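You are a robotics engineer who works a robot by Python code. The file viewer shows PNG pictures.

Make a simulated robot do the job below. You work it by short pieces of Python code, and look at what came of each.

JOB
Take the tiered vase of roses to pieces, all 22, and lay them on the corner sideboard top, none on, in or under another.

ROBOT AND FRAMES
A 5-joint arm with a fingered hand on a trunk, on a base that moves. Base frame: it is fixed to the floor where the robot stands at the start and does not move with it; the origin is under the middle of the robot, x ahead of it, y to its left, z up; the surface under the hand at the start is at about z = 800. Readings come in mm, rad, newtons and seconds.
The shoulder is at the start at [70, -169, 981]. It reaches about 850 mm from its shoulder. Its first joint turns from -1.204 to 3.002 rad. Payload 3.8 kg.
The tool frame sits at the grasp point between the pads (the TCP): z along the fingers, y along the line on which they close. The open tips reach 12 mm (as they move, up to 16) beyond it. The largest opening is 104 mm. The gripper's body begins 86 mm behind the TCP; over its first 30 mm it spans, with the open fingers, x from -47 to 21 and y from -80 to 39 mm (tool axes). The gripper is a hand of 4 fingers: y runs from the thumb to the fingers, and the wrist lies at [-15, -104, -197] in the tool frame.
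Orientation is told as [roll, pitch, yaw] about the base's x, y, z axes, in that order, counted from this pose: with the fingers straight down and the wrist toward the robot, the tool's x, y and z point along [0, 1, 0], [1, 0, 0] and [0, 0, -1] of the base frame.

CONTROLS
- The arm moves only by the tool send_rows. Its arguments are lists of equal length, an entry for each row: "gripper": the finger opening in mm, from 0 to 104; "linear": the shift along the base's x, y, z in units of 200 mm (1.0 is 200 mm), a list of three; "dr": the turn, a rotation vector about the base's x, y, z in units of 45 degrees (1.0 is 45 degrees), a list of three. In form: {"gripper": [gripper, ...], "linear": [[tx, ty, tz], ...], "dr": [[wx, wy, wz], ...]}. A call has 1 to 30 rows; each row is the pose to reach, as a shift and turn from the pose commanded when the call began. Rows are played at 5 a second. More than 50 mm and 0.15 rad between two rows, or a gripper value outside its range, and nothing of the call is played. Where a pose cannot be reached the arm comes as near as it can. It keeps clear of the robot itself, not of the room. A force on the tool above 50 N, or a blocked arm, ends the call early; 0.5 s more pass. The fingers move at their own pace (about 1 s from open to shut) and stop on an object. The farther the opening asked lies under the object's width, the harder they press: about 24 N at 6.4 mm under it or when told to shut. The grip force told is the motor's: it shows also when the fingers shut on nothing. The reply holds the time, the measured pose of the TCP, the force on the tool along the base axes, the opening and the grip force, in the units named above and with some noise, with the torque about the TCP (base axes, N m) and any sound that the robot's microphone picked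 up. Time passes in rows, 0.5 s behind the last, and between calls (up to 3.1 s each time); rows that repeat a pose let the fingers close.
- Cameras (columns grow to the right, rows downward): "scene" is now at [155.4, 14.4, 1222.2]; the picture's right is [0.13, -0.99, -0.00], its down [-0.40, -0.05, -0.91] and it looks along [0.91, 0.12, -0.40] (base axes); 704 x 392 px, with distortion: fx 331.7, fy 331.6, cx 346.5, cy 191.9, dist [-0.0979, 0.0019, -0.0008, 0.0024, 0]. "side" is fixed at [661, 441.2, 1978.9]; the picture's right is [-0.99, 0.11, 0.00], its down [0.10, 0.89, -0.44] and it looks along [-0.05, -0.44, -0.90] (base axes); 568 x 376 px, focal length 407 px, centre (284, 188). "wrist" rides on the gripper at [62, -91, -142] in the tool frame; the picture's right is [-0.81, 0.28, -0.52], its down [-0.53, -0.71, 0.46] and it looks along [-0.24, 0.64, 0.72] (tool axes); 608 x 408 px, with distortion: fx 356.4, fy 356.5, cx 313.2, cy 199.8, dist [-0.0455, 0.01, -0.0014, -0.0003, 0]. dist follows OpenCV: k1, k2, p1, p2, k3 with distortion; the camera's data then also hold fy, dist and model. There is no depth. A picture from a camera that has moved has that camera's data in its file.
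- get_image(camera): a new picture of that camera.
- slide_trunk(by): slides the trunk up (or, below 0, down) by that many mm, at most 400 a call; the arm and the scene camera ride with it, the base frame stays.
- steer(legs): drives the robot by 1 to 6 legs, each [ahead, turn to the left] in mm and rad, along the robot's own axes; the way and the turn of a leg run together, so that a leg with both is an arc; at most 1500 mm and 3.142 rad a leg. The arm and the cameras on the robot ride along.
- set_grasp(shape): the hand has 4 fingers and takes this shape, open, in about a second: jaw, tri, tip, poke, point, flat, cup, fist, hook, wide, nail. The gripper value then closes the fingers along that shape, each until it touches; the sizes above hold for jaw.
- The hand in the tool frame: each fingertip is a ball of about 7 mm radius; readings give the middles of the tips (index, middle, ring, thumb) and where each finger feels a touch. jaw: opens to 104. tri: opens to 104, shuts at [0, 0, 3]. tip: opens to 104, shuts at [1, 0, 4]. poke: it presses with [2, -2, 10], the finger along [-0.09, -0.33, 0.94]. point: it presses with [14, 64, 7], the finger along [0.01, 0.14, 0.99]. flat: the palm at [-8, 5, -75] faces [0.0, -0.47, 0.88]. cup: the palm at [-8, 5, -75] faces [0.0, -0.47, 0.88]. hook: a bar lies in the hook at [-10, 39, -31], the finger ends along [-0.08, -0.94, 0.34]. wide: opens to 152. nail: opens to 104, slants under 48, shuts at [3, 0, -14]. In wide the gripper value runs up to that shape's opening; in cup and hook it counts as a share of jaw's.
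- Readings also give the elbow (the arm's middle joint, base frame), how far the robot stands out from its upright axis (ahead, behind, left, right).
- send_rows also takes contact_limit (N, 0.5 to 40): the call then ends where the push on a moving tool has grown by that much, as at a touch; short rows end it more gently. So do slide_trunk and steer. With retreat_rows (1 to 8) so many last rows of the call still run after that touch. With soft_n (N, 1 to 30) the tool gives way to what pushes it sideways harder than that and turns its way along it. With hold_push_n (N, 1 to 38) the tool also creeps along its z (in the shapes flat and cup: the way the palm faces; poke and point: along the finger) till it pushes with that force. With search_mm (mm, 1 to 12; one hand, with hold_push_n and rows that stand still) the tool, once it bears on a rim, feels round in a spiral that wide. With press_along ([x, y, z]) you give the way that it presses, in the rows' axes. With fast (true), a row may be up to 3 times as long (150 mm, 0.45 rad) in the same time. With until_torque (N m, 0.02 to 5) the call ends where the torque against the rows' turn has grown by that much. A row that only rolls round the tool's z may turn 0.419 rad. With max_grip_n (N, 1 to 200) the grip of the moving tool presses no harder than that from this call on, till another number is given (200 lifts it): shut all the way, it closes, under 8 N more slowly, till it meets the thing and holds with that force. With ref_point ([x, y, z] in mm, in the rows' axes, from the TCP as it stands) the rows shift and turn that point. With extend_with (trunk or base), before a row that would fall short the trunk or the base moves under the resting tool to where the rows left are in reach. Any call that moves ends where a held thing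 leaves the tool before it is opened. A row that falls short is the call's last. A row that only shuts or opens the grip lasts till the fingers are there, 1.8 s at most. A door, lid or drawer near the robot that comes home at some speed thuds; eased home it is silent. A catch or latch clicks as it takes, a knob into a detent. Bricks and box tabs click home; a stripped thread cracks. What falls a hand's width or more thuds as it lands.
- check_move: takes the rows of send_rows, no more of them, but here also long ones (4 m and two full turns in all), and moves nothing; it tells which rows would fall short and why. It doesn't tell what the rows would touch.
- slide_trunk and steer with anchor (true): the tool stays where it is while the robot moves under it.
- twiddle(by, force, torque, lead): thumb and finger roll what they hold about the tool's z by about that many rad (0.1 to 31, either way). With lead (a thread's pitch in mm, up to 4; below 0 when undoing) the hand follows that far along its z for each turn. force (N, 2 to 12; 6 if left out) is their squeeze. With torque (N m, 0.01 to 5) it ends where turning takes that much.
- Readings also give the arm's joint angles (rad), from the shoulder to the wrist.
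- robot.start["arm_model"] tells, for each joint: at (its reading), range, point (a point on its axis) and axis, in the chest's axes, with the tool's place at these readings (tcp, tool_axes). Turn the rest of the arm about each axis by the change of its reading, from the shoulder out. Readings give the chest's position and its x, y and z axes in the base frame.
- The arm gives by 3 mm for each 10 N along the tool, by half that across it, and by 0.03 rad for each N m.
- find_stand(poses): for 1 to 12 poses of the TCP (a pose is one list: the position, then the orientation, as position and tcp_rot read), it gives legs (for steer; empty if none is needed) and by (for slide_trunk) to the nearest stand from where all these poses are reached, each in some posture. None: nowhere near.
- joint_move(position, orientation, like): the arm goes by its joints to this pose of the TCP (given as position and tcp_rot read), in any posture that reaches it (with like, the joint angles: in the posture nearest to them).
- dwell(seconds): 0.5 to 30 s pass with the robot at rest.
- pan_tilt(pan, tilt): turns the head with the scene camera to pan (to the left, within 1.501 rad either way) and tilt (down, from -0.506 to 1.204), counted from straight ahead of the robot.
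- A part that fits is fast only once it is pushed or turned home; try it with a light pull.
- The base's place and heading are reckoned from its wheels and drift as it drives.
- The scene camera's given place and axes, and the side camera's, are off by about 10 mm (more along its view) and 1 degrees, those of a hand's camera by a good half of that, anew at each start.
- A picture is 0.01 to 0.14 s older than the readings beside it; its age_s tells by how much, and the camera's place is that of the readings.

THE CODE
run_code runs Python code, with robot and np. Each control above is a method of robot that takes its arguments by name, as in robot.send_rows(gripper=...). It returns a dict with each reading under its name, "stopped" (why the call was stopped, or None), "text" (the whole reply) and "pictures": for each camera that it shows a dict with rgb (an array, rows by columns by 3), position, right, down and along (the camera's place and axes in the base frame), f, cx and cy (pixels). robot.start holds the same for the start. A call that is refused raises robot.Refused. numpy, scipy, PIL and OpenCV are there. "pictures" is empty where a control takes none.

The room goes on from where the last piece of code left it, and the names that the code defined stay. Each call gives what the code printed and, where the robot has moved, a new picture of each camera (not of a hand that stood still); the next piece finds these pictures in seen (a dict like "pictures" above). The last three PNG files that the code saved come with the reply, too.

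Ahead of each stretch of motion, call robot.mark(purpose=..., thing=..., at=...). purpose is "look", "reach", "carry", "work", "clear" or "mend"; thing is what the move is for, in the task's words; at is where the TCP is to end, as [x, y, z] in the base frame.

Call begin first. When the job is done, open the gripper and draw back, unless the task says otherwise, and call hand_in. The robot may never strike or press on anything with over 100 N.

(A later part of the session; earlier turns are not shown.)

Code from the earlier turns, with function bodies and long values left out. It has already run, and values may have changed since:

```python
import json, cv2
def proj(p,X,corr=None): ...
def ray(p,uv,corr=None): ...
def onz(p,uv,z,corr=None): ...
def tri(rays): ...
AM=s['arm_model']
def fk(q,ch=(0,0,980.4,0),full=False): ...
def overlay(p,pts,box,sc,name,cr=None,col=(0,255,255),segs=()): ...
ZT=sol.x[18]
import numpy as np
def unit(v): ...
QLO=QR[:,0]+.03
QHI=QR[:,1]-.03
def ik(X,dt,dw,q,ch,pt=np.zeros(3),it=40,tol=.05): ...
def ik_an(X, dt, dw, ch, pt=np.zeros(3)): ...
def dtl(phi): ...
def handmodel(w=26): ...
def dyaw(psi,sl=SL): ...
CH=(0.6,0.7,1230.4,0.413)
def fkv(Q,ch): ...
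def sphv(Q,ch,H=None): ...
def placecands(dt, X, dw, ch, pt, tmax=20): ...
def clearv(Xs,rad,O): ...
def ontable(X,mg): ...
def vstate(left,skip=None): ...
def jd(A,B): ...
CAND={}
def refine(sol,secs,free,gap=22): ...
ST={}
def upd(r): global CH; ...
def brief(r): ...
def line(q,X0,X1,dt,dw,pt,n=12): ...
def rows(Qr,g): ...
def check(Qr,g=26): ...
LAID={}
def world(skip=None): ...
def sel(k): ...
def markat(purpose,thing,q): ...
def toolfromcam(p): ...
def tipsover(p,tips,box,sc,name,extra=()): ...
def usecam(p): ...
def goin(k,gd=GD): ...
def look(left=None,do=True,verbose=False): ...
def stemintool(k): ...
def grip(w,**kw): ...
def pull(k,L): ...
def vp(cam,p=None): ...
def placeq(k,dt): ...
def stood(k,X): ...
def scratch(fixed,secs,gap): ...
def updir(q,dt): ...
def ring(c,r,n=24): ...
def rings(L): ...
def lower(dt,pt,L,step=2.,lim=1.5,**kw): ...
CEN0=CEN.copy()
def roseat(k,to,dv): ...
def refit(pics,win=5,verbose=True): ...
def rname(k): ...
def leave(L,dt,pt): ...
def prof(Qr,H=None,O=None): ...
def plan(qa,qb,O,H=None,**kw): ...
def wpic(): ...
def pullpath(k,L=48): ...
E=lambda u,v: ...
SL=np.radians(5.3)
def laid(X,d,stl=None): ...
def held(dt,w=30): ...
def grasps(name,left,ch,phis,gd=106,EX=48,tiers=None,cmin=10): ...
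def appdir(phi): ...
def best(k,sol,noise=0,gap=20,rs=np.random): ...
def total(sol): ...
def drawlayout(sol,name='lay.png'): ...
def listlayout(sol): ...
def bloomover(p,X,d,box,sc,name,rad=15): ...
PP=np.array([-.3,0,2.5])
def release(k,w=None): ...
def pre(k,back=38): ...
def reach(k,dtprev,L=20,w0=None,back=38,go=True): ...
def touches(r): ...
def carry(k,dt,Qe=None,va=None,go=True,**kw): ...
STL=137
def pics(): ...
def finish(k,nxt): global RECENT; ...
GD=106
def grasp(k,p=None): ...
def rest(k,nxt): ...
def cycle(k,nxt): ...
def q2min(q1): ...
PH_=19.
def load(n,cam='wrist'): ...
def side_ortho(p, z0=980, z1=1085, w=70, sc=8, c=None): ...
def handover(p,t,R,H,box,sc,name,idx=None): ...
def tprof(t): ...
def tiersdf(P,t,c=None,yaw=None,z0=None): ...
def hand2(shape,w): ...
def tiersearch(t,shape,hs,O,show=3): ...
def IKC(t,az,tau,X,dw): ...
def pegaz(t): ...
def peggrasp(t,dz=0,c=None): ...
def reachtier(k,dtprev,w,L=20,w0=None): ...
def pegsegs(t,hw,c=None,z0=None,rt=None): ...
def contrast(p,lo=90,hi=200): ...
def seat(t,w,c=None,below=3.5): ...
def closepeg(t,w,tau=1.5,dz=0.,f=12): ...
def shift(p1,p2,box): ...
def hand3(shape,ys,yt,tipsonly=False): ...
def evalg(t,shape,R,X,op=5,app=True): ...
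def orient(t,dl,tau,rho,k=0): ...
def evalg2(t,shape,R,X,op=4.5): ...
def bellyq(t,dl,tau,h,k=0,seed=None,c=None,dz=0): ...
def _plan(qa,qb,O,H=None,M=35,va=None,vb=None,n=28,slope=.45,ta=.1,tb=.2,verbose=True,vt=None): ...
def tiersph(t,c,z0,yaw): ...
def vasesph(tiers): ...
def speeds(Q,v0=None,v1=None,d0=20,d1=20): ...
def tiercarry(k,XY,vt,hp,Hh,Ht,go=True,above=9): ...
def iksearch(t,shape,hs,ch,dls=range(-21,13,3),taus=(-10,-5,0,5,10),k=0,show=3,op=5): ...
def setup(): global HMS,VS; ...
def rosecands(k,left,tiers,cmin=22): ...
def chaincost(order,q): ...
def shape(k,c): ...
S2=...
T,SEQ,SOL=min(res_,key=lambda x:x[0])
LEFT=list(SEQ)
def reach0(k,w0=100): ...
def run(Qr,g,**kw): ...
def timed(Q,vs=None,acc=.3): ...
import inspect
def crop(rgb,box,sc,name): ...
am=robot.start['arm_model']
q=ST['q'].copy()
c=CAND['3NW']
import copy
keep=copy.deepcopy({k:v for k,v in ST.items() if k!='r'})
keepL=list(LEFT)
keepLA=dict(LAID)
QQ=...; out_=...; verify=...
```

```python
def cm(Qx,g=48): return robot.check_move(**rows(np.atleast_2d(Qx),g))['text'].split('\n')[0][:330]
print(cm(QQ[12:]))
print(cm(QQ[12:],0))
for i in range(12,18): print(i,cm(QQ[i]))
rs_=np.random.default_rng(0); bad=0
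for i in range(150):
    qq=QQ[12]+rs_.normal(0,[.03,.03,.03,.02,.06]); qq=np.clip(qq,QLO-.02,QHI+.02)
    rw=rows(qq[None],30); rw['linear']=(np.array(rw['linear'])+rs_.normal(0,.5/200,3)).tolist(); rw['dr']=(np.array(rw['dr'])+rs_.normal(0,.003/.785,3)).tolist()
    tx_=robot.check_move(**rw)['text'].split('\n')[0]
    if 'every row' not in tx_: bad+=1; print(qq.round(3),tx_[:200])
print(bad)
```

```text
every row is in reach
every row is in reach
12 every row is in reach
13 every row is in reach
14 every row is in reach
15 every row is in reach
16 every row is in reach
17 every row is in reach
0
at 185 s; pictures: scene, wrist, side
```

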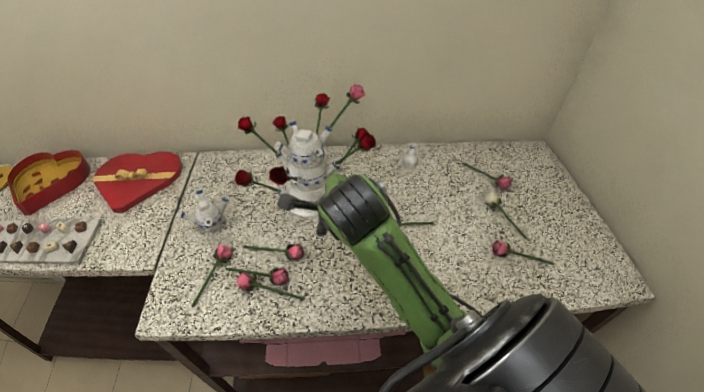

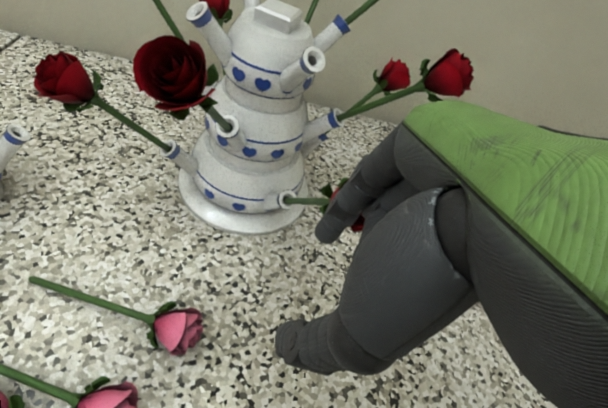

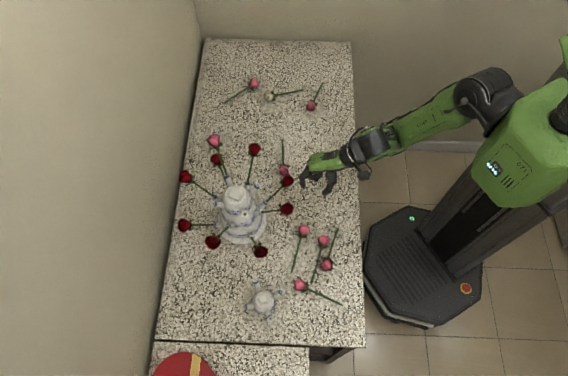

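```python
_run_old=run; _release_old=release
class Short(RuntimeError): pass
def run(Qr,g,**kw):
    n=len(Qr); g=np.broadcast_to(g,n); parts=[np.arange(n)]
    if n>30:
        t=fkv(Qr,CH)[0]; sp=np.linalg.norm(np.diff(t,axis=0),axis=1); lo=max(n-31,5); j=lo+int(np.argmin(sp[lo:min(29,n-6)]))+1
        parts=[np.arange(j),np.arange(j,n)]
    for k in parts:
        r=robot.send_rows(**rows(Qr[k],g[k]),**kw); upd(r); brief(r); ST['Qlast']=Qr; ST['glast']=np.array(g)
        if r['stopped']: raise RuntimeError('stopped: '+str(r['stopped']))
        if 'out of reach' in r['text']: raise Short('a row fell short')
    e=np.linalg.norm(ST['t']-fk(Qr[-1],CH)[0])
    if e>8: raise Short('ended %.0f mm off'%e)
    return r
def release(k,w=None):
    h=(ST['t']+ST['R']@PP)[2]-ZT
    assert h<PH_+6, 'not down: %.0f'%h
    return _release_old(k,w)
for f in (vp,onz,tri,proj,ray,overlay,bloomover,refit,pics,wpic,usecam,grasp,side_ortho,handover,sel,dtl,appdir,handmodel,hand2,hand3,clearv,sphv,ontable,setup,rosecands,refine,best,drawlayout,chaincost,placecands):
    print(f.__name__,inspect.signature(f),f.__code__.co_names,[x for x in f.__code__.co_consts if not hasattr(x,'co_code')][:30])
print(PP,STL,SL,PH_,GD)
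for k in SEQ:
    print(k,CAND[k]['Q'][SOL[k]].round(2),CAND[k]['X'][SOL[k]].round(0),CAND[k]['d'][SOL[k]].round(2) if 'd' in CAND[k] else '', 'grasp',np.round(sel(k)['q'],2))
```

```text
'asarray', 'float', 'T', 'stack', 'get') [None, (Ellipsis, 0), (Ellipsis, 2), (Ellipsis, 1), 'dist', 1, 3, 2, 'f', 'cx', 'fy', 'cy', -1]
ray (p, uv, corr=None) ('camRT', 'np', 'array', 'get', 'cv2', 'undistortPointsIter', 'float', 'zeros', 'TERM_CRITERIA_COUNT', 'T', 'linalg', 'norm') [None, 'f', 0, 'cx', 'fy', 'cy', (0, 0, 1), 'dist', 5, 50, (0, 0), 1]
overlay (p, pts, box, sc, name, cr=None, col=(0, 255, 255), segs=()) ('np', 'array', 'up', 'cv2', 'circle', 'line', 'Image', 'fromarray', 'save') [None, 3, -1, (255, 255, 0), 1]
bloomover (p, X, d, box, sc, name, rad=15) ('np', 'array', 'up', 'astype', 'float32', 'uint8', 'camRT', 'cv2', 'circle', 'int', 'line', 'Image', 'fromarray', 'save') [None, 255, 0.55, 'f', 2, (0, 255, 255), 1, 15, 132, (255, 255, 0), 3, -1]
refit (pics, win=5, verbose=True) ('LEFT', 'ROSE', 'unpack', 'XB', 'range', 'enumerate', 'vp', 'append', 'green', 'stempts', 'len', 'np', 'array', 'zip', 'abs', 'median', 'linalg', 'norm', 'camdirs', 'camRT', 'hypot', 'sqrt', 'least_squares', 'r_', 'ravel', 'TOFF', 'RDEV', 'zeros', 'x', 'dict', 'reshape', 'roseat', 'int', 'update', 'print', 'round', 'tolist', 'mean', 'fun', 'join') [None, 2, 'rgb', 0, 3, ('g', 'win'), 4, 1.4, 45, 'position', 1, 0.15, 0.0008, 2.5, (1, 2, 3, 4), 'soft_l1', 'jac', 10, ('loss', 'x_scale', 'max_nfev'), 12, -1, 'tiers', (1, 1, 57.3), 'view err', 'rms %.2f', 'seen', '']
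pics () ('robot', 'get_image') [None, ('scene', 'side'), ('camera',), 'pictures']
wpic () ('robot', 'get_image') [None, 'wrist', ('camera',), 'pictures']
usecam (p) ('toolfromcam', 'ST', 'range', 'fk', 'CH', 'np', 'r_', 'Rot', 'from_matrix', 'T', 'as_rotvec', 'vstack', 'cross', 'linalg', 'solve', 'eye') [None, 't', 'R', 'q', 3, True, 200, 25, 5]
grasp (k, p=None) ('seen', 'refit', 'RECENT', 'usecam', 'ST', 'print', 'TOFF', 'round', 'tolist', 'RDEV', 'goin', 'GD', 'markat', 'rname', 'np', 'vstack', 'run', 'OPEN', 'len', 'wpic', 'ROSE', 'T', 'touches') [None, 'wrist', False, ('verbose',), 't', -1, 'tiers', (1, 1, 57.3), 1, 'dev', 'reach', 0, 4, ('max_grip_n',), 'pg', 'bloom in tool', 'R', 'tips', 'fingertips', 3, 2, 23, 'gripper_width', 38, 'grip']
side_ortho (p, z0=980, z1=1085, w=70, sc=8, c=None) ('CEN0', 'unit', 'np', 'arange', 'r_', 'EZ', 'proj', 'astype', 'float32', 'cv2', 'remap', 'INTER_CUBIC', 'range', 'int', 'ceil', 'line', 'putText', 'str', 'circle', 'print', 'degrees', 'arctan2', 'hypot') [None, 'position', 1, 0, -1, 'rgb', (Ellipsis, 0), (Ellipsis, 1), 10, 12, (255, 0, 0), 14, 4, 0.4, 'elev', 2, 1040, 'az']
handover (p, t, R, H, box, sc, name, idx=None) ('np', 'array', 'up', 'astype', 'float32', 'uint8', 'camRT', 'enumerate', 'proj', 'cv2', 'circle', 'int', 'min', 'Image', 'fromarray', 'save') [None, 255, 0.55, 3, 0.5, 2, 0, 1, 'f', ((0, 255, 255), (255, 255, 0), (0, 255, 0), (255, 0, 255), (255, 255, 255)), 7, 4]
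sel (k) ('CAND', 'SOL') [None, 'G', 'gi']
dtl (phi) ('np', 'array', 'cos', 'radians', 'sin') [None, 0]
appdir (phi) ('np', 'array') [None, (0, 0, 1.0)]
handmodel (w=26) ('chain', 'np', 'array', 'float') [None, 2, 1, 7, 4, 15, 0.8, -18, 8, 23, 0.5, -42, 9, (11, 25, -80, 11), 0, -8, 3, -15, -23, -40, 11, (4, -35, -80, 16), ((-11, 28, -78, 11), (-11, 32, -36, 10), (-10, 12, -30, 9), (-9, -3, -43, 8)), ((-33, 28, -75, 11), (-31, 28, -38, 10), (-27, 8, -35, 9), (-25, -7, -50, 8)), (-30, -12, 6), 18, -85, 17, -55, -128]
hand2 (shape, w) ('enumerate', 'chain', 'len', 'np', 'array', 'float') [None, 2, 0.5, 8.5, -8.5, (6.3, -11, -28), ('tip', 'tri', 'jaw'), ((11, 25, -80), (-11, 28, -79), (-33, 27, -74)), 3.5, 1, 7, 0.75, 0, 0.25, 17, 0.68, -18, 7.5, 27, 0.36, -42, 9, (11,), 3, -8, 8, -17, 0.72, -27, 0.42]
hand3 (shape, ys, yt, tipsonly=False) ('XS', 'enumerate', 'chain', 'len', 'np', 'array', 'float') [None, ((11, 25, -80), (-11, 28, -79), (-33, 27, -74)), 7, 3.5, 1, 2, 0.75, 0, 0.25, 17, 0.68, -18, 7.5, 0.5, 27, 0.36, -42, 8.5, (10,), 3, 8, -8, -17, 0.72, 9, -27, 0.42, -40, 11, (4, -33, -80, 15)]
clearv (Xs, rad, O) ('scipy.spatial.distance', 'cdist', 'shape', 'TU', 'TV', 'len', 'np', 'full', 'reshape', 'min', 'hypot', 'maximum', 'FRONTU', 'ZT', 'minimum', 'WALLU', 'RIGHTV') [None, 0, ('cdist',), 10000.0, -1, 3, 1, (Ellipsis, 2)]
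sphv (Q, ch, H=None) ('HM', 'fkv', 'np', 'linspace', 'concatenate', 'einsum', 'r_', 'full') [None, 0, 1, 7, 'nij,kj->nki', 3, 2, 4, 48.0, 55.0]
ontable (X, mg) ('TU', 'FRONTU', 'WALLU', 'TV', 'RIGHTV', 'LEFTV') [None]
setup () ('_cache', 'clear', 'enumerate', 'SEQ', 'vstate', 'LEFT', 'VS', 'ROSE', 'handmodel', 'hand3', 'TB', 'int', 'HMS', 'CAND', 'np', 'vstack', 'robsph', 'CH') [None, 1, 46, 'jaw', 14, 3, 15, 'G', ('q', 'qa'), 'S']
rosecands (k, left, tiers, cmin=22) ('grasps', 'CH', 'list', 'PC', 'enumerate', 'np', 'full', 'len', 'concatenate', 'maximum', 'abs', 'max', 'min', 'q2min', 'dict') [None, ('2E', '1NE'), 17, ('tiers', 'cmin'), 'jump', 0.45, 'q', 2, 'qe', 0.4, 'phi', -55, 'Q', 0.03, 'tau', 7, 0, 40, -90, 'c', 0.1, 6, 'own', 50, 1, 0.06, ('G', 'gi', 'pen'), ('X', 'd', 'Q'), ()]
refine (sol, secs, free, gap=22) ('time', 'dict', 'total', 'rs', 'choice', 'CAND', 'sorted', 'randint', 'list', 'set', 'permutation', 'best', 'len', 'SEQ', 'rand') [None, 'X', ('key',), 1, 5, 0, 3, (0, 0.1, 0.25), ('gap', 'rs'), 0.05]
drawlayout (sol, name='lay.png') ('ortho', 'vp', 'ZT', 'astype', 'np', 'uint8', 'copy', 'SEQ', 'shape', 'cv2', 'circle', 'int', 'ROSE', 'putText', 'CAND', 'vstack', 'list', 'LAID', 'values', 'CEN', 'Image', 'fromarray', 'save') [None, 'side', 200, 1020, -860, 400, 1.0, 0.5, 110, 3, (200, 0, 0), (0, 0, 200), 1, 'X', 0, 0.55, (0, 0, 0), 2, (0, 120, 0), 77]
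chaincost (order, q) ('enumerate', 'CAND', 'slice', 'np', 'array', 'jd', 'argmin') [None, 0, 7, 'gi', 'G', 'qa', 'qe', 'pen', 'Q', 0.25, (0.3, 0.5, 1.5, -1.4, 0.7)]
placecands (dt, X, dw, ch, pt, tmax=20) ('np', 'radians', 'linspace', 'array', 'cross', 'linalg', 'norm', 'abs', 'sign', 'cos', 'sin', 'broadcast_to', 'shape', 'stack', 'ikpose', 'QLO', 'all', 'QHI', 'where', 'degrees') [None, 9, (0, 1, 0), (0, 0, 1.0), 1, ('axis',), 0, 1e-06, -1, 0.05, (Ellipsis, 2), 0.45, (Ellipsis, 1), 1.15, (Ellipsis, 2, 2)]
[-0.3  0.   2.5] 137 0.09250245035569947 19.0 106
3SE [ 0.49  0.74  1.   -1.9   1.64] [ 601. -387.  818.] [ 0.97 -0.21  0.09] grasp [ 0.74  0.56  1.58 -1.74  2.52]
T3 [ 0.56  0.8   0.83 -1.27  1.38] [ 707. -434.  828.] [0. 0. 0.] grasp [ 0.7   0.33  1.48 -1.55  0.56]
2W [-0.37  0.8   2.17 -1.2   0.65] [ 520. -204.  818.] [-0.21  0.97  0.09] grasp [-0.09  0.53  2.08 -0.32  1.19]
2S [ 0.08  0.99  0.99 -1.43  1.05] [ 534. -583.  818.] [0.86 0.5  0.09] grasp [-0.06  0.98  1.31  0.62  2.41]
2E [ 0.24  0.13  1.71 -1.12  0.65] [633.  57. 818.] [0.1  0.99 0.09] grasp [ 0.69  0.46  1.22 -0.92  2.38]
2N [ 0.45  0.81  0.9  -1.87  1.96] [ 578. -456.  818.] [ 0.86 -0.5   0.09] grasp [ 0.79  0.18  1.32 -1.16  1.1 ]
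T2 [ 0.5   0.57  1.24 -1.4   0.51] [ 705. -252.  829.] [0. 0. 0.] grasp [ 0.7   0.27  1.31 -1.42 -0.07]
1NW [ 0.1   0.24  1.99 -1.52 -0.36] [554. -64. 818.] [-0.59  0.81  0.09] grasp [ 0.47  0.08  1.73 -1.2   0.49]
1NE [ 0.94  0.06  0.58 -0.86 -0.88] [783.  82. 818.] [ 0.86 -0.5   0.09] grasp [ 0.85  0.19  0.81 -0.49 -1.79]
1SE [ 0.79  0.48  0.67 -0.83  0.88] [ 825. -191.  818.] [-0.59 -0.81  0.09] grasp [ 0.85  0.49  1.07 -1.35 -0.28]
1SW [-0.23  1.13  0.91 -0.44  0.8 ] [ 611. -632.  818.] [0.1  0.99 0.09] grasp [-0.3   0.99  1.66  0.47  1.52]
at 185 s; pictures: none, as the robot has not moved
```

```python
RECENT=pics(); pe=refit(RECENT+[('wrist',seen['wrist'])])
ps_=vp('scene',RECENT[0][1]); pd_=vp('side',RECENT[1][1]); pw_=vp('wrist',seen['wrist'])
def sc_uv(x,y): return (170+(x+.5)/7-.5,220+(y+.5)/7-.5)
def sd_uv(x,y): return (270+(x+.5)/8-.5,200+(y+.5)/8-.5)
def w_uv(x,y): return ((x+.5)/2-.5,(y+.5)/2-.5)
M_={'3NW':dict(s=[(770,395),(392,341)],d=[(430,322),(331,668)]),
    'nb':dict(s=[(522,430),(940,552)],d=[(452,520),(542,222)]),
    'far':dict(s=[(880,224),(514,186)],d=[(272,240),(174,580)],w=[(357,662),(60,560)]),
    'left':dict(s=[(378,224),(156,606)],d=[(238,680),(582,842)])}
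for k,m in M_.items():
    print(k)
    for c,p,f in (('s',ps_,sc_uv),('d',pd_,sd_uv),('w',pw_,w_uv)):
        if c in m:
            b=onz(p,f(*m[c][0]),ZT+15); e=onz(p,f(*m[c][1]),ZT+2.5); print('  ',c,np.round(b,1),np.round(e,1),np.linalg.norm(np.ravel(b)-np.ravel(e)).round(1))
for k in ('4W','4S','4N','4E','3NE','3SW'): print(k,LAID[k][0].round(0),LAID[k][-1].round(0))
```

```text
tiers {1: [-0.2, 0.7, -0.6], 2: [0.1, -0.5, 0.2], 3: [-0.1, -1.4, -0.5], 4: [-0.1, -1.4, 1.3]} view err [[-0.1, -0.5, -0.1], [0.4, -0.1, 0.1], [-0.8, 0.3, -0.4]] rms 0.75
seen [' 3SE 2S 2E 2N 1NW 1NE 1SE', ' 3SE 2S 2E 1NE 1SE', ' 2W 2S 2N 1NW 1SW']
3NW
   s [501.9  50.8 815.7] [552.4 170.  803.2] 130.1
   d [497.8  47.1 815.7] [552.2 168.9 803.2] 133.9
nb
   s [504.6 126.3 815.7] [446.5   6.9 803.2] 133.4
   d [501.7 123.2 815.7] [446.8   7.9 803.2] 128.3
far
   s [557.5  10.5 815.7] [605.8 130.4 803.2] 129.8
   d [552.3   7.9 815.7] [604.7 130.4 803.2] 133.8
   w [556.    9.9 815.7] [605.7 130.7 803.2] 131.3
left
   s [589.8 172.1 815.7] [472.9 239.1 803.2] 135.3
   d [587.  172.2 815.7] [472.9 239.9 803.2] 133.2
4W [ 469. -452.  819.   20.] [ 402. -568.  807.    4.]
4S [553.   9. 818.  20.] [608. 132. 806.   4.]
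4N [510. 125. 819.  20.] [496. -11. 806.   4.]
4E [591. 173. 820.  20.] [473. 241. 807.   4.]
3NE [ 656. -578.  820.   20.] [ 774. -510.  807.    4.]
3SW [ 593. -204.  820.   20.] [ 578. -339.  807.    4.]
at 185 s; pictures: none, as the robot has not moved
```

```python
def ax(b,e):
    d=unit(np.r_[np.array(b)-np.array(e),0]); return np.r_[d[:2]*np.cos(SL),np.sin(SL)]
print(LAID['4S'].round(0)[:4])
LAID['4N']=laid(np.array([503.5,124.8,ZT+17]),ax((503.5,124.8),(446.6,7.4)))
LAID['4S']=laid(np.array([556,9.8,ZT+17]),ax((556,9.8),(605.5,130.5)))
Xb=np.array([500.6,49.6,ZT+17]); db=ax(Xb[:2],(552.3,169.5)); LAID['3NW']=laid(Xb,db); print(LAID['3NW'].round(0)[[0,1,-1]])
Ow=np.vstack([vstate(LEFT)]+[v for k,v in LAID.items() if k!='3NW'])
print('dtl',dtl(0),dtl(90))
for ph in range(-180,180,10):
    for qq in ik_an(Xb,dtl(ph),db,CH,PP):
        t_,R_=fk(qq,CH)
        if R_[2,2]>-.45 or abs(R_[2,1])>.45: continue
        Xs,rad=sphv(qq[None],CH,handmodel(44)); c=clearv(Xs,rad,Ow)
        print(ph,qq.round(2),'z',R_[:,2].round(2),'lean %.0f'%np.degrees(np.arcsin(R_[2,1])),[round(float(x.min()),1) for x in c],'jd %.2f'%jd(qq,ST['q']),'q2ok',qq[1]>q2min(qq[0]))
drawlayout(SOL)
```

```text
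[[553.   9. 818.  20.]
 [560.  24. 817.  17.]
 [567.  41. 815.   4.]
 [571.  50. 814.   4.]]
[[501.  50. 818.  20.]
 [507.  65. 816.  17.]
 [555. 175. 805.   4.]]
dtl [1. 0. 0.] [0. 0. 1.]
-160 [ 0.19  0.05  1.95 -1.84  0.99] z [-0.25  0.39 -0.89] lean -24 [1.4, -2.8, 396.7] jd 0.72 q2ok True
-150 [ 0.05  0.06  2.07 -1.61  1.06] z [-0.07  0.49 -0.87] lean -17 [3.0, 0.7, 409.1] jd 0.69 q2ok True
-140 [-0.09  0.07  2.12 -1.31  1.13] z [ 0.1   0.58 -0.81] lean -10 [-0.1, 4.3, 415.8] jd 0.84 q2ok True
-130 [-0.22  0.08  2.11 -0.97  1.18] z [ 0.24  0.66 -0.71] lean -4 [-3.2, 8.0, 421.3] jd 1.11 q2ok True
-120 [-0.32  0.1   2.04 -0.58  1.22] z [ 0.35  0.74 -0.58] lean 4 [-6.0, 6.9, 423.4] jd 1.42 q2ok True
at 185 s; pictures: lay.png
```

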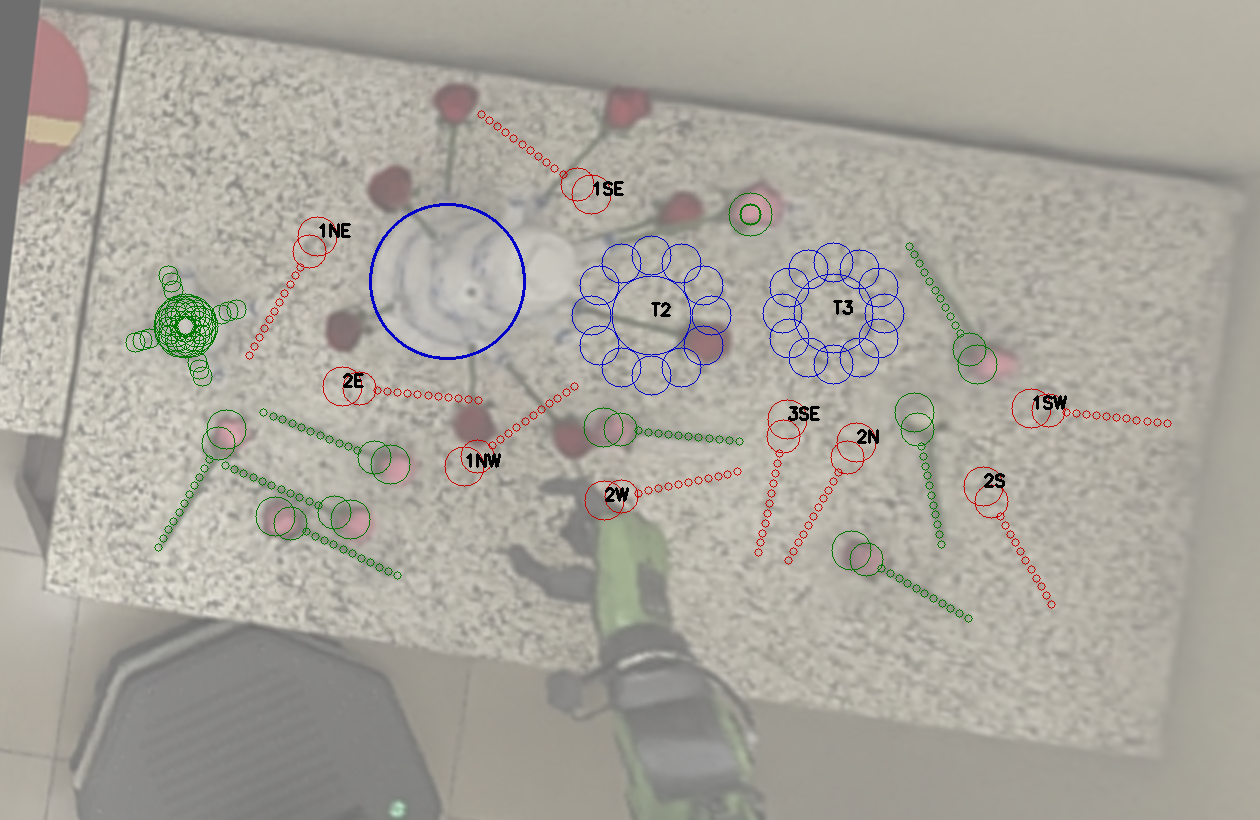

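```python
from scipy.spatial.distance import cdist
PHI=-146; dtm=dtl(PHI)
qgm=min(ik_an(Xb,dtm,db,CH,PP),key=lambda a:jd(a,ST['q'])); print(qgm)
others=np.vstack([v for k,v in LAID.items() if k!='3NW']+[shape(k,SOL[k]) for k in SEQ]+[np.r_[CEN0,ZT+10,77][None]])
res_=[]
for x in range(410,620,10):
  for y in range(-420,0,10):
    X=np.array([x,y,ZT+PH_]); seed=qgm
    for yw in range(-180,-60,10):
        d=dyaw(np.radians(yw),SL) if False else np.r_[np.cos(np.radians(yw))*np.cos(SL),np.sin(np.radians(yw))*np.cos(SL),np.sin(SL)]
        L=laid(X,d)
        if not np.all(ontable(L[:,:3],45)): continue
        gp=(cdist(L[:,:2],others[:,:2])-L[:,3:]-others[:,3]).min()
        if gp<22: continue
        qq,e=ik(X,dtm,d,seed,CH,PP)
        if e>.3: continue
        t_,R_=fk(qq,CH); ln=np.degrees(np.arcsin(R_[2,1]))
        if abs(ln)>16 or qq[2]>2.35 or abs(qq[3])>1.85 or qq[1]<q2min(qq[0])+.05: continue
        res_.append((jd(qq,qgm),x,y,yw,round(gp),round(ln),qq.round(2)))
res_.sort(key=lambda a:a[0]-.01*min(a[4],40)); print(len(res_))
for a in res_[:15]: print(a)
```

```text
[-0.0072  0.0636  2.0948 -1.4967  1.0872]
90
(np.float64(0.5062522328375597), 480, -30, -120, 22, -8, array([-0.22,  0.28,  2.25, -1.4 ,  1.3 ]))
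(np.float64(0.6040622941392662), 470, -40, -120, 23, -8, array([-0.27,  0.31,  2.29, -1.38,  1.33]))
(np.float64(0.7073392339850025), 460, -50, -120, 24, -7, array([-0.32,  0.35,  2.32, -1.35,  1.36]))
(np.float64(0.8163513270653012), 450, -60, -120, 28, -6, array([-0.37,  0.39,  2.34, -1.33,  1.4 ]))
(np.float64(0.7871401717736392), 460, -60, -120, 24, -6, array([-0.35,  0.39,  2.32, -1.32,  1.4 ]))
(np.float64(0.8084078544101564), 480, -50, -110, 23, 3, array([-0.35,  0.4 ,  2.26, -1.11,  1.21]))
(np.float64(0.9013016990402052), 450, -70, -120, 28, -5, array([-0.4 ,  0.43,  2.35, -1.29,  1.44]))
(np.float64(0.8932989987576999), 480, -60, -110, 24, 4, array([-0.38,  0.45,  2.26, -1.08,  1.26]))
(np.float64(0.9166115653857971), 470, -60, -110, 25, 3, array([-0.4 ,  0.45,  2.28, -1.09,  1.27]))
(np.float64(1.0063152832620357), 470, -70, -110, 30, 3, array([-0.43,  0.5 ,  2.28, -1.06,  1.31]))
(np.float64(0.9909053468796813), 450, -80, -120, 23, -5, array([-0.43,  0.48,  2.35, -1.26,  1.49]))
(np.float64(1.032043201470777), 460, -70, -110, 24, 3, array([-0.45,  0.5 ,  2.31, -1.07,  1.33]))
(np.float64(1.1002468871476385), 470, -80, -110, 26, 4, array([-0.46,  0.55,  2.28, -1.03,  1.37]))
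(np.float64(1.1278376410666342), 460, -80, -110, 28, 3, array([-0.48,  0.56,  2.31, -1.04,  1.38]))
(np.float64(1.229031965468479), 460, -90, -110, 32, 3, array([-0.51,  0.62,  2.3 , -1.01,  1.44]))
at 185 s; pictures: none, as the robot has not moved
```

```python
tg,Rg=fk(qgm,CH); appr=unit(Rg[:,2]+np.array([0,0,-1.]))
qa,e=ik(Xb-42*appr,dtm,db,qgm,CH,PP,tol=.02); print(qa,e)
Q,v=plan(ST['q'],qa,world(),handmodel(48),vb=qgm-qa,tb=.1,M=36)
Qr=timed(Q); print(np.c_[Qr.round(2),fkv(Qr,CH)[0].round(0)]); verify(Qr,46,v)
markat('mend','dropped pink rose',qgm)
r=run(Qr,46)
pw=wpic(); usecam(pw)
bloomover(vp('wrist',pw),Xb-[0,0,2],db,(150,150,450,408),3,'w.png')
```

```text
[ 0.0171  0.0963  2.2134 -1.6062  1.0824] 0.011316755391868941
plan: viol 0.3 min clear [ 20.  44. 382.] len 0.61/0.60
   hard viol 0.0
[[  0.15   0.38   2.45  -1.9    1.   521.   -51.   962.  ]
 [  0.13   0.33   2.43  -1.86   1.01 517.   -37.   952.  ]
 [  0.1    0.27   2.39  -1.81   1.03 513.   -18.   930.  ]
 [  0.06   0.19   2.32  -1.73   1.05 509.     5.   902.  ]
 [  0.04   0.13   2.27  -1.66   1.07 503.    24.   880.  ]
 [  0.02   0.1    2.23  -1.62   1.08 501.    35.   866.  ]
 [  0.02   0.1    2.21  -1.61   1.08 501.    37.   860.  ]]
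t 186.7 pos [498.8, 36.6, 859.9] F [0.2, 0.0, -0.9] w 44.9 gf 0.1 stop None chest [  -0.5      0.6   1231.7      0.413] fit [-0.  0. -0. -0. -0. -0.]
   > joints allow a turn about the tool's z of: [0.0, 0.0]
at 187 s; pictures: scene, wrist, side, w.png
```

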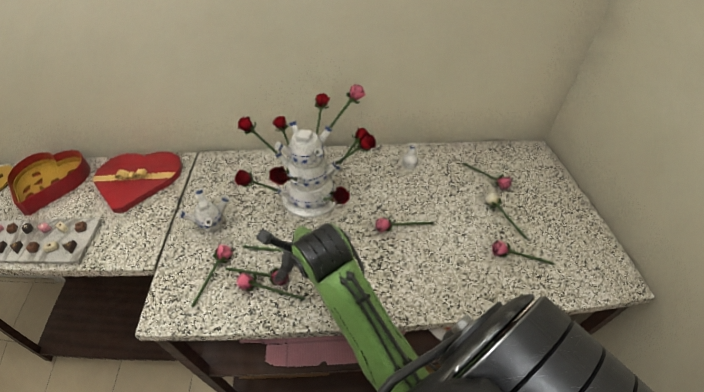

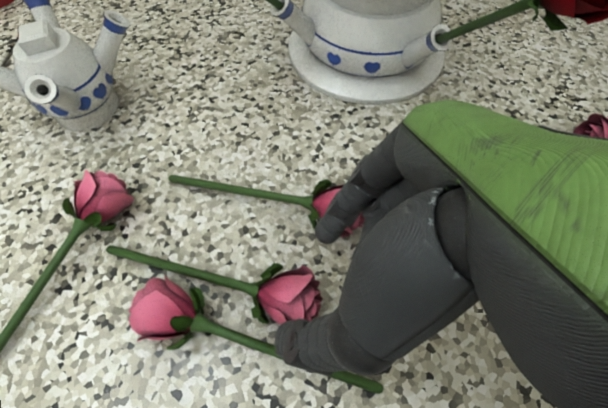

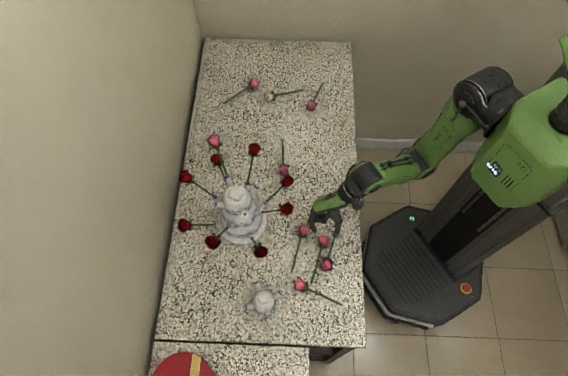

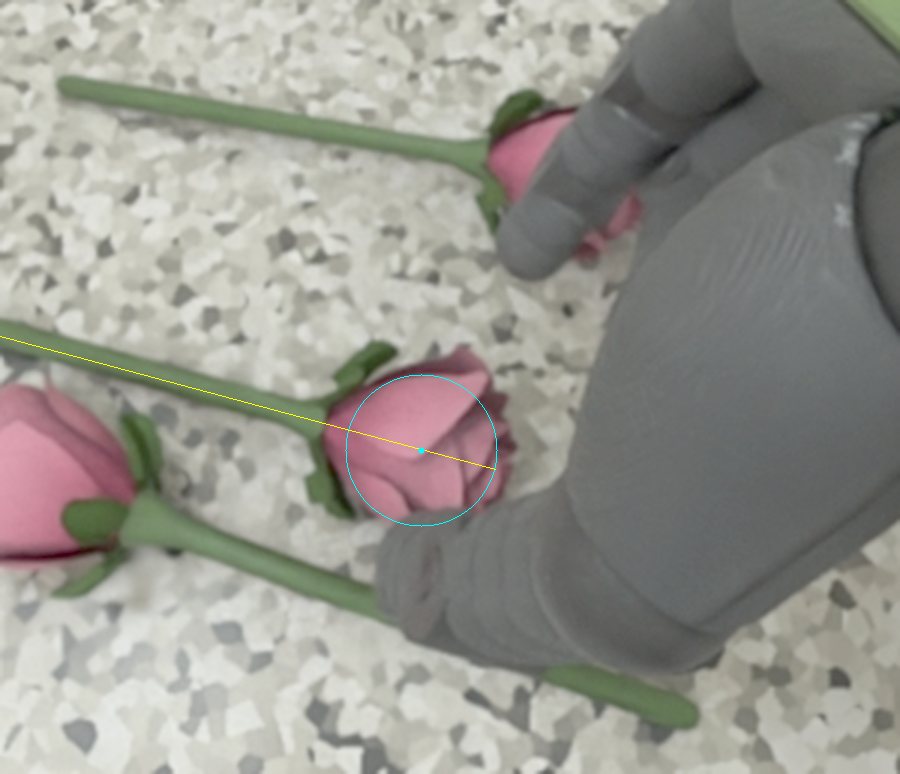

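```python
Xg_=Xb+np.array([.6,-.3,0.5]); t_,R_=fk(ST['q'],CH); Xc_=t_+R_@PP
Ql=line(ST['q'],Xc_,Xg_,dtm,db,PP,12)
Qr=timed(Ql,speeds(Ql,None,.25,20,10)); Qr=np.vstack([Qr,Qr[-1]]); print(len(Qr),fkv(Qr,CH)[0].round(0)); verify(Qr,46,0)
markat('mend','dropped pink rose',Qr[-1])
r=run(Qr,46); print('pinch',(ST['t']+ST['R']@PP).round(1),'aim',Xg_)
r=grip(0,max_grip_n=4); print(touches(r))
```

```text
5 [[500.  37. 854.]
 [501.  43. 838.]
 [501.  46. 826.]
 [501.  48. 820.]
 [501.  48. 820.]]
t 188.0 pos [500.6, 47.3, 820.8] F [0.7, -0.3, 0.1] w 44.9 gf 0.2 stop None chest [  -0.4      0.6   1231.7      0.413] fit [ 0.  -0.1  0.   0.2  0.1  0.2]
   > joints allow a turn about the tool's z of: [0.0, 0.0]
pinch [500.5  48.4 818.5] aim [501.2     49.3    818.2064]
t 189.1 pos [500.5, 47.2, 821.0] F [0.6, -0.1, 0.6] w 29.6 gf 4.2 stop None chest [  -0.5      0.6   1231.7      0.413] fit [ 0.  -0.1  0.   0.2  0.1  0.1]
   > mean force: [0.05, -0.09, 0.23]
   > touch: [[-1.3, 17.9, 3.2], -, -, [-0.7, -18.8, 2.4]]
   > joints allow a turn about the tool's z of: [0.0, 0.0]
   tips [0.2, 21.9, 3.8] [0.5, -22.8, 2.3]
[array([-1.3, 17.9,  3.2]), array([ -0.7, -18.8,   2.4])]
at 189 s; pictures: scene, wrist, side
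```

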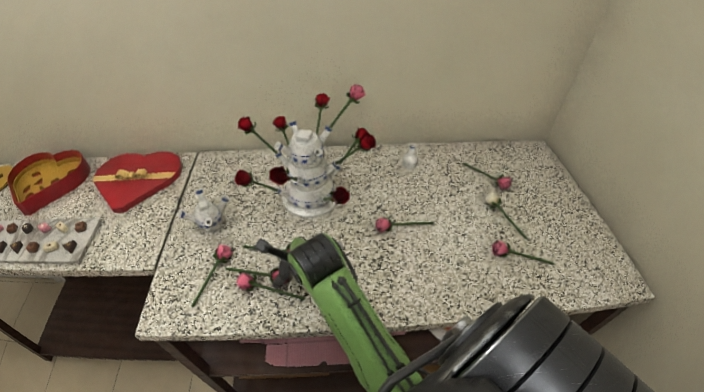

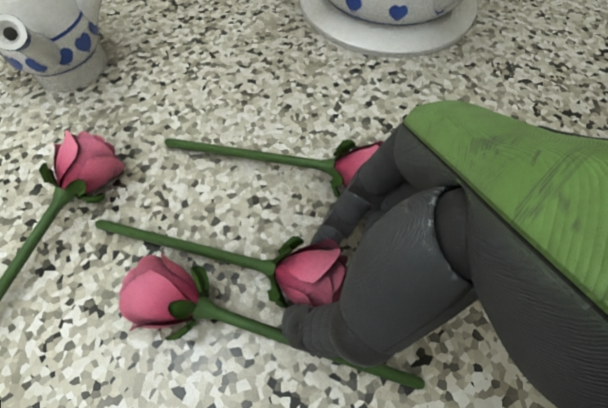

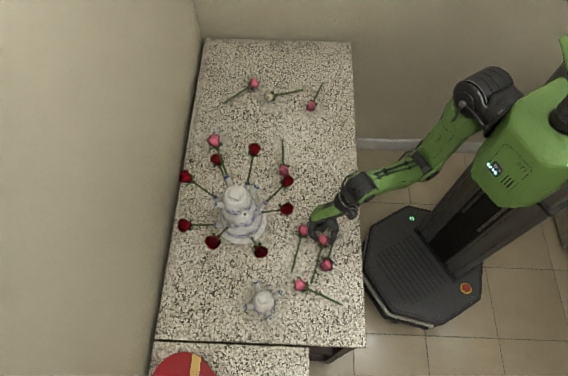

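```python
t_,R_=fk(ST['q'],CH); X0m=t_+R_@PP; dt_m=R_.T@db
Xt=np.array([470,-62,ZT+PH_-.5]); yw=np.radians(-112); d1=np.r_[np.cos(yw)*np.cos(SL),np.sin(yw)*np.cos(SL),np.sin(SL)]
s_=np.linspace(0,1,30)[:,None]
Pc=(1-s_)**3*X0m+3*(1-s_)**2*s_*(X0m+[1,-6,42])+3*(1-s_)*s_**2*(Xt+[2,6,40])+s_**3*Xt
Ql=[];qq=ST['q']
for a,X_1 in zip(s_[:,0],Pc):
    qq,e=ik(X_1,dt_m,unit(db*(1-a)+d1*a),qq,CH,PP,tol=.02); assert e<.3; Ql.append(qq)
Ql=np.array(Ql); Ow=np.vstack([vstate(LEFT)]+[v for k,v in LAID.items() if k!='3NW'])
Xs,rad=sphv(Ql,CH,held(dt_m)); print([x.min(1).round(0).tolist()[::3] for x in clearv(Xs,rad,Ow)[:2]]); print(Ql.max(0).round(2),Ql.min(0).round(2))
Qr=timed(Ql,speeds(Ql,.3,.22,10,8)); print(len(Qr)); verify(Qr,0,0)
markat('mend','dropped pink rose',Qr[-1])
r=run(Qr,0,max_grip_n=3.5); print('pinch',(ST['t']+ST['R']@PP).round(1),touches(r))
LAID['3NW']=laid(Xt,d1); ST['dt']=dt_m
assert len(touches(r))==2
r=release('3NW'); RECENT=pics(); refit(RECENT,verbose=False)
r=reach('3SE',dt_m)
```

```text
[[4.0, 6.0, 10.0, 14.0, 17.0, 17.0, 19.0, 23.0, 26.0, 30.0], [2.0, 14.0, 23.0, 29.0, 33.0, 33.0, 31.0, 27.0, 20.0, 11.0]]
[-0.    0.44  2.34 -1.14  1.3 ] [-0.39  0.07  2.1  -1.53  1.08]
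7
t 190.9 pos [470.2, -62.4, 821.8] F [-0.3, -0.3, 0.8] w 26.6 gf 3.2 stop None chest [  -0.5      0.4   1231.7      0.413] fit [ 0.1 -0.1  0.1  0.2  0.3  0.2]
   > touch: [[0.1, 17.4, 3.2], -, -, [-0.4, -16.8, 3.4]]
   > joints allow a turn about the tool's z of: [0.0, 0.0]
pinch [470.6 -61.5 819.5] [array([ 0.1, 17.4,  3.2]), array([ -0.4, -16.8,   3.4])]
t 192.3 pos [470.5, -62.2, 821.7] F [0.3, -0.2, 0.2] w 45.5 gf 0.1 stop None chest [  -0.5      0.5   1231.7      0.413] fit [ 0.1 -0.1  0.1  0.2  0.3  0.3]
   > mean force: [-0.13, 0.05, 0.07]
   > joints allow a turn about the tool's z of: [0.0, 0.0]
   tips [-0.4, 29.4, 5.2] [-0.2, -31.2, 3.0]
plan: viol 0.9 min clear [  9.  29. 169.] len 2.41/2.06
   hard viol 0.0
18 [[470, -62, 829], [477, -72, 867], [505, -105, 906], [537, -125, 958], [576, -131, 1013], [623, -135, 1060], [671, -149, 1089], [712, -170, 1098], [739, -184, 1093]]
t 196.4 pos [744.9, -184.4, 1090.5] F [-0.2, -0.5, -0.3] w 45.8 gf 0.1 stop None chest [  -0.5      0.5   1231.7      0.413] fit [-0.1 -0.1 -0.   0.2 -0.   0.2]
   > joints allow a turn about the tool's z of: [0.0, 0.0]
aim [ 745.1 -184.6 1090.3]
at 196 s; pictures: scene, wrist, side
```

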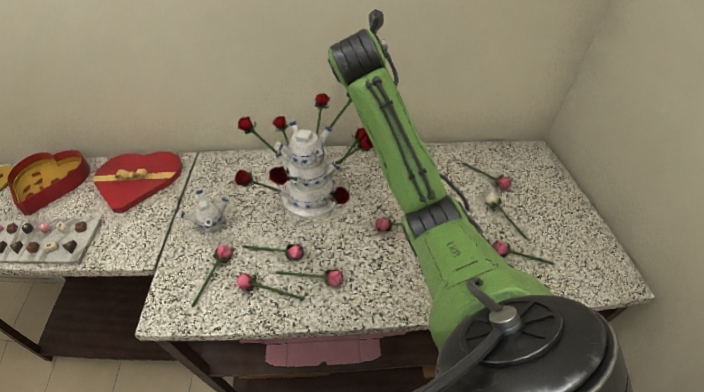

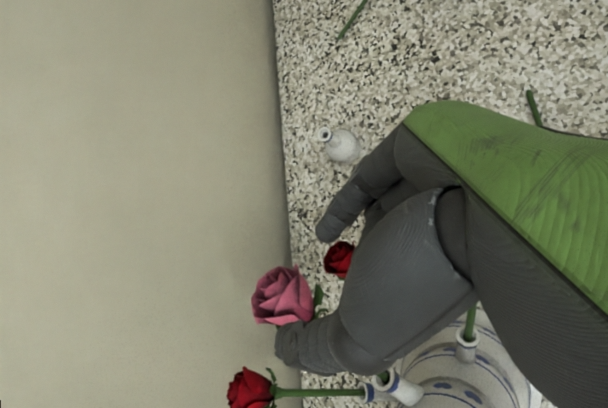

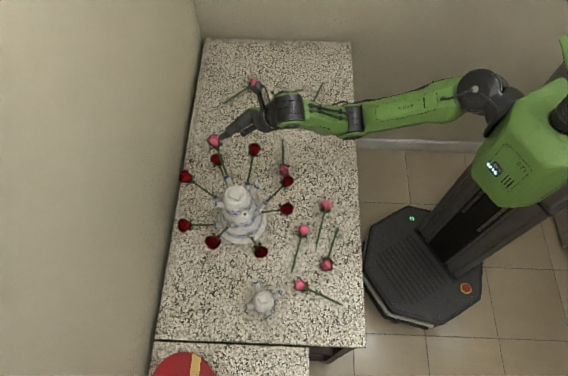

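```python
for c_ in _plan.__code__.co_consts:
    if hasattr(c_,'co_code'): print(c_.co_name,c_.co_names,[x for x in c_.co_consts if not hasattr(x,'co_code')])
for k in SEQ:
    c=CAND[k]; c.setdefault('pen0',c['pen'].copy()); Qc=c['Q']
    c['pen']=c['pen0']+6*np.maximum(np.abs(Qc[:,3])-1.72,0)+6*np.maximum(Qc[:,2]-2.25,0)
c=CAND['3SE']; c['pen']=c['pen']+100*(c['gi']!=c['gi'][SOL['3SE']])
setup(); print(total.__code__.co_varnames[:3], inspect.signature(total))
SOLk={k:SOL[k] for k in SEQ}; print(total(SOL))
out_=refine(SOL,25,list(SEQ),gap=22); print(type(out_))
S2=out_ if isinstance(out_,dict) else [o for o in out_ if isinstance(o,dict)][0]
print(total(S2))
for k in SEQ:
    i=S2[k]; g_=CAND[k]['G'][CAND[k]['gi'][i]]
    print(k,CAND[k]['Q'][i].round(2),CAND[k]['X'][i].round(0),CAND[k]['d'][i].round(2),'phi',g_.get('phi'),'c',np.round(g_.get('c',0),0),np.round(g_['q'],2))
drawlayout(S2)
```

```text
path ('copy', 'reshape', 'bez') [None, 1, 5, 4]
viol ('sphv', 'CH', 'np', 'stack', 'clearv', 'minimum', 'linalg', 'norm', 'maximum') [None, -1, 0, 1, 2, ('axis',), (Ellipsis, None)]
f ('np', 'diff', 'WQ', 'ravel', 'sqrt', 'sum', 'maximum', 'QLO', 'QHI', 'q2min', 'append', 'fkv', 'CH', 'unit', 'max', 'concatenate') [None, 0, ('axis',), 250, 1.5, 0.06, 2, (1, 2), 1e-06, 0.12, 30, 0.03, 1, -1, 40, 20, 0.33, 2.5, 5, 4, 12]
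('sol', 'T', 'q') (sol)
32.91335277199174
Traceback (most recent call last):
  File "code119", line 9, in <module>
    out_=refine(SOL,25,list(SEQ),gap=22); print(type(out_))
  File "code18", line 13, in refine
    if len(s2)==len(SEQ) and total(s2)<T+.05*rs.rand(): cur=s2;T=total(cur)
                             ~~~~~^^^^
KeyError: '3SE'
at 196 s; pictures: none, as the robot has not moved
```

```python
out_=refine(dict(SOLk),25,list(SEQ),gap=22); print(type(out_))
S2=out_ if isinstance(out_,dict) else [o for o in out_ if isinstance(o,dict)][0]
print(total(S2))
def lst(S2):
  for k in SEQ:
    i=S2[k]; g_=CAND[k]['G'][CAND[k]['gi'][i]]
    print(k,CAND[k]['Q'][i].round(2),CAND[k]['X'][i].round(0),CAND[k]['d'][i].round(2),'phi',g_.get('phi'),'c',np.round(g_.get('c',0),0),np.round(g_['q'],2))
lst(S2); drawlayout(S2)
```

```text
<class 'tuple'>
31.61329753392572
3SE [ 0.63  0.81  0.67 -1.79  1.7 ] [ 591. -446.  818.] [ 0.91 -0.4   0.09] phi -15 c [ 34. 184. 120.] [ 0.74  0.56  1.58 -1.74  2.52]
T3 [ 0.56  0.8   0.83 -1.27  1.38] [ 707. -434.  828.] [0. 0. 0.] phi 0 c [40.] [ 0.7   0.33  1.48 -1.55  0.56]
2W [-0.35  0.88  2.08 -1.26  0.71] [ 536. -256.  818.] [-0.1   0.99  0.09] phi -30 c [ 64. 126. 318.] [-0.07  0.51  2.12 -0.45  1.11]
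2S [ 0.08  0.99  0.99 -1.43  1.05] [ 534. -583.  818.] [0.86 0.5  0.09] phi -40 c [ 73. 113. 208.] [-0.06  0.98  1.31  0.62  2.41]
2E [ 0.24  0.13  1.71 -1.12  0.65] [633.  57. 818.] [0.1  0.99 0.09] phi 15 c [ 19. 144.  18.] [ 0.69  0.46  1.22 -0.92  2.38]
2N [ 0.04  0.5   1.99 -1.72  1.23] [ 553. -149.  818.] [0.67 0.74 0.09] phi 0 c [ 36. 141. 120.] [ 0.74  0.18  1.37 -1.07  1.16]
T2 [ 0.5   0.57  1.24 -1.4   0.51] [ 705. -252.  829.] [0. 0. 0.] phi 0 c [40.] [ 0.7   0.27  1.31 -1.42 -0.07]
1NW [ 0.1   0.24  1.99 -1.52 -0.36] [554. -64. 818.] [-0.59  0.81  0.09] phi -30 c [ 94.  98. 246.] [ 0.47  0.08  1.73 -1.2   0.49]
1NE [ 0.94  0.06  0.58 -0.86 -0.88] [783.  82. 818.] [ 0.86 -0.5   0.09] phi 155 c [ 44. 115.  28.] [ 0.85  0.19  0.81 -0.49 -1.79]
1SE [ 0.79  0.48  0.67 -0.83  0.88] [ 825. -191.  818.] [-0.59 -0.81  0.09] phi -160 c [ 94. 130.  74.] [ 0.85  0.49  1.07 -1.35 -0.28]
1SW [-0.23  1.13  0.91 -0.44  0.8 ] [ 611. -632.  818.] [0.1  0.99 0.09] phi -45 c [ 95. 106. 271.] [-0.3   0.99  1.66  0.47  1.52]
at 196 s; pictures: lay.png
```

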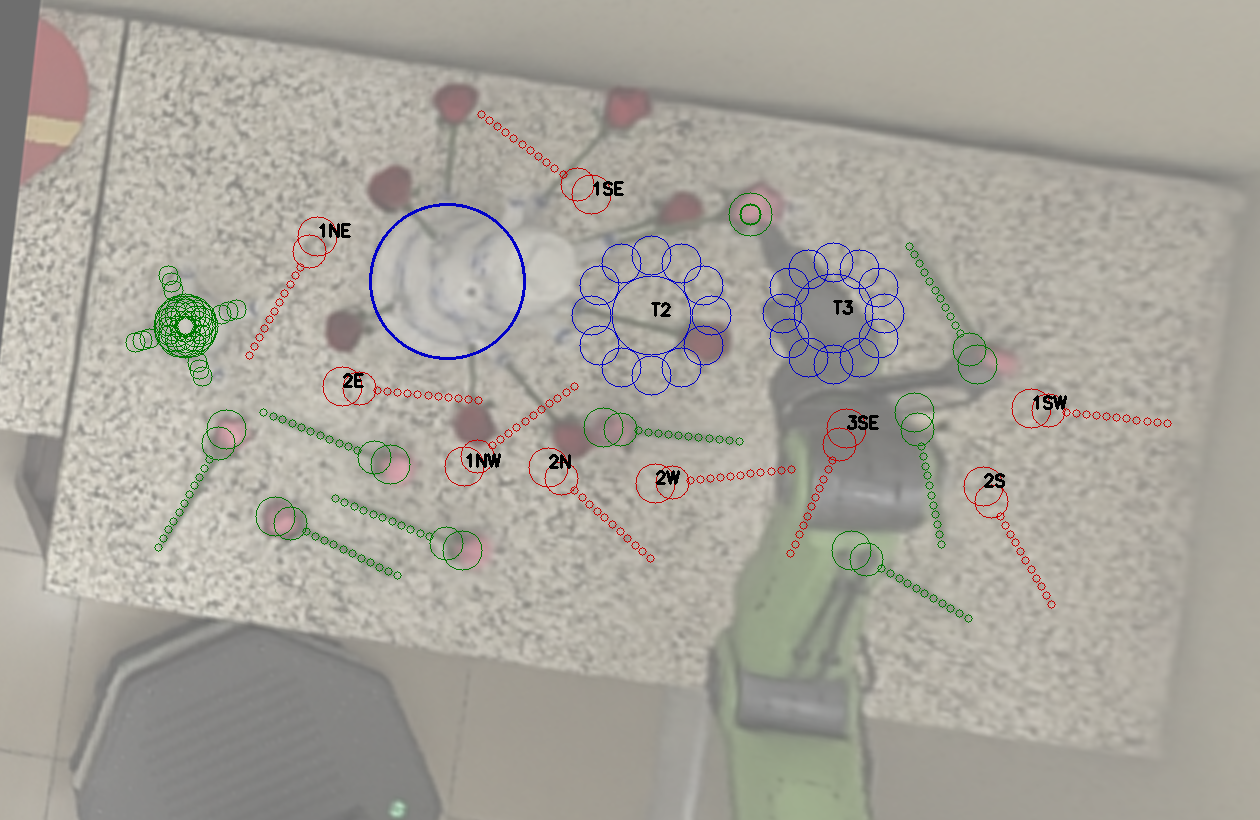

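```python
SOL.update(S2)
_w=robot.get_image(camera='wrist')['pictures']['wrist']; seen['wrist']=_w
r=cycle('3SE',None)
```

```text
tiers {1: [-0.2, 1.2, -0.7], 2: [0.3, -1.0, 0.1], 3: [1.1, -2.1, -1.2], 4: [1.1, -2.0, 0.7]} dev [-0.   0.1  0.1 -0.7]
t 199.2 pos [776.4, -178.5, 1073.5] F [-0.1, -0.2, -0.1] w 29.9 gf 4.5 stop None chest [  -0.4      0.4   1231.7      0.413] fit [-0.1 -0.1 -0.   0.2  0.   0.2]
   > mean force: [-0.1, 0.08, 0.03]
   > touch: [[1.0, 16.7, 3.8], -, -, [0.9, -19.0, 4.4]]
   > joints allow a turn about the tool's z of: [0.0, 0.0]
bloom in tool [0.6 0.5 5.3] tips [0.2, 22.9, 3.2] [0.3, -25.3, 2.9]
plan: viol 1.9 min clear [  4.   3. 122.] len 1.20/1.11
   hard viol 0.0
17 [[776, -183, 1080], [781, -197, 1096], [782, -223, 1098], [763, -271, 1043], [732, -317, 991], [690, -362, 941], [638, -408, 885], [599, -440, 841], [592, -447, 822]] lean 1.0
t 202.9 pos [593.4, -445.8, 824.0] F [-0.3, 0.9, 5.0] w 27.6 gf 3.5 stop None chest [  -0.5      1.1   1230.       0.413] fit [-0.  0.  0.  0. -0.  0.]
   > touch: [[0.1, 17.0, 4.2], -, -, [0.0, -19.9, 4.2]]
   > joints allow a turn about the tool's z of: [0.0, 0.0]
pinch height 20.9 tips [0.2, 22.9, 3.2] [-2.1, -24.1, 4.8]
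t 205.2 pos [593.7, -446.3, 824.0] F [-0.1, 0.4, 0.1] w 47.7 gf 0.1 stop None chest [   1.5      0.8   1230.8      0.413] fit [-0.4  0.1  0.1  0.3 -0.6  0.1]
   > mean force: [-0.21, 0.04, 0.79]
   > joints allow a turn about the tool's z of: [0.0, 0.0]
   tips [-0.3, 30.5, 2.5] [-0.3, -32.0, 1.8]
at 205 s; pictures: scene, wrist, side
```

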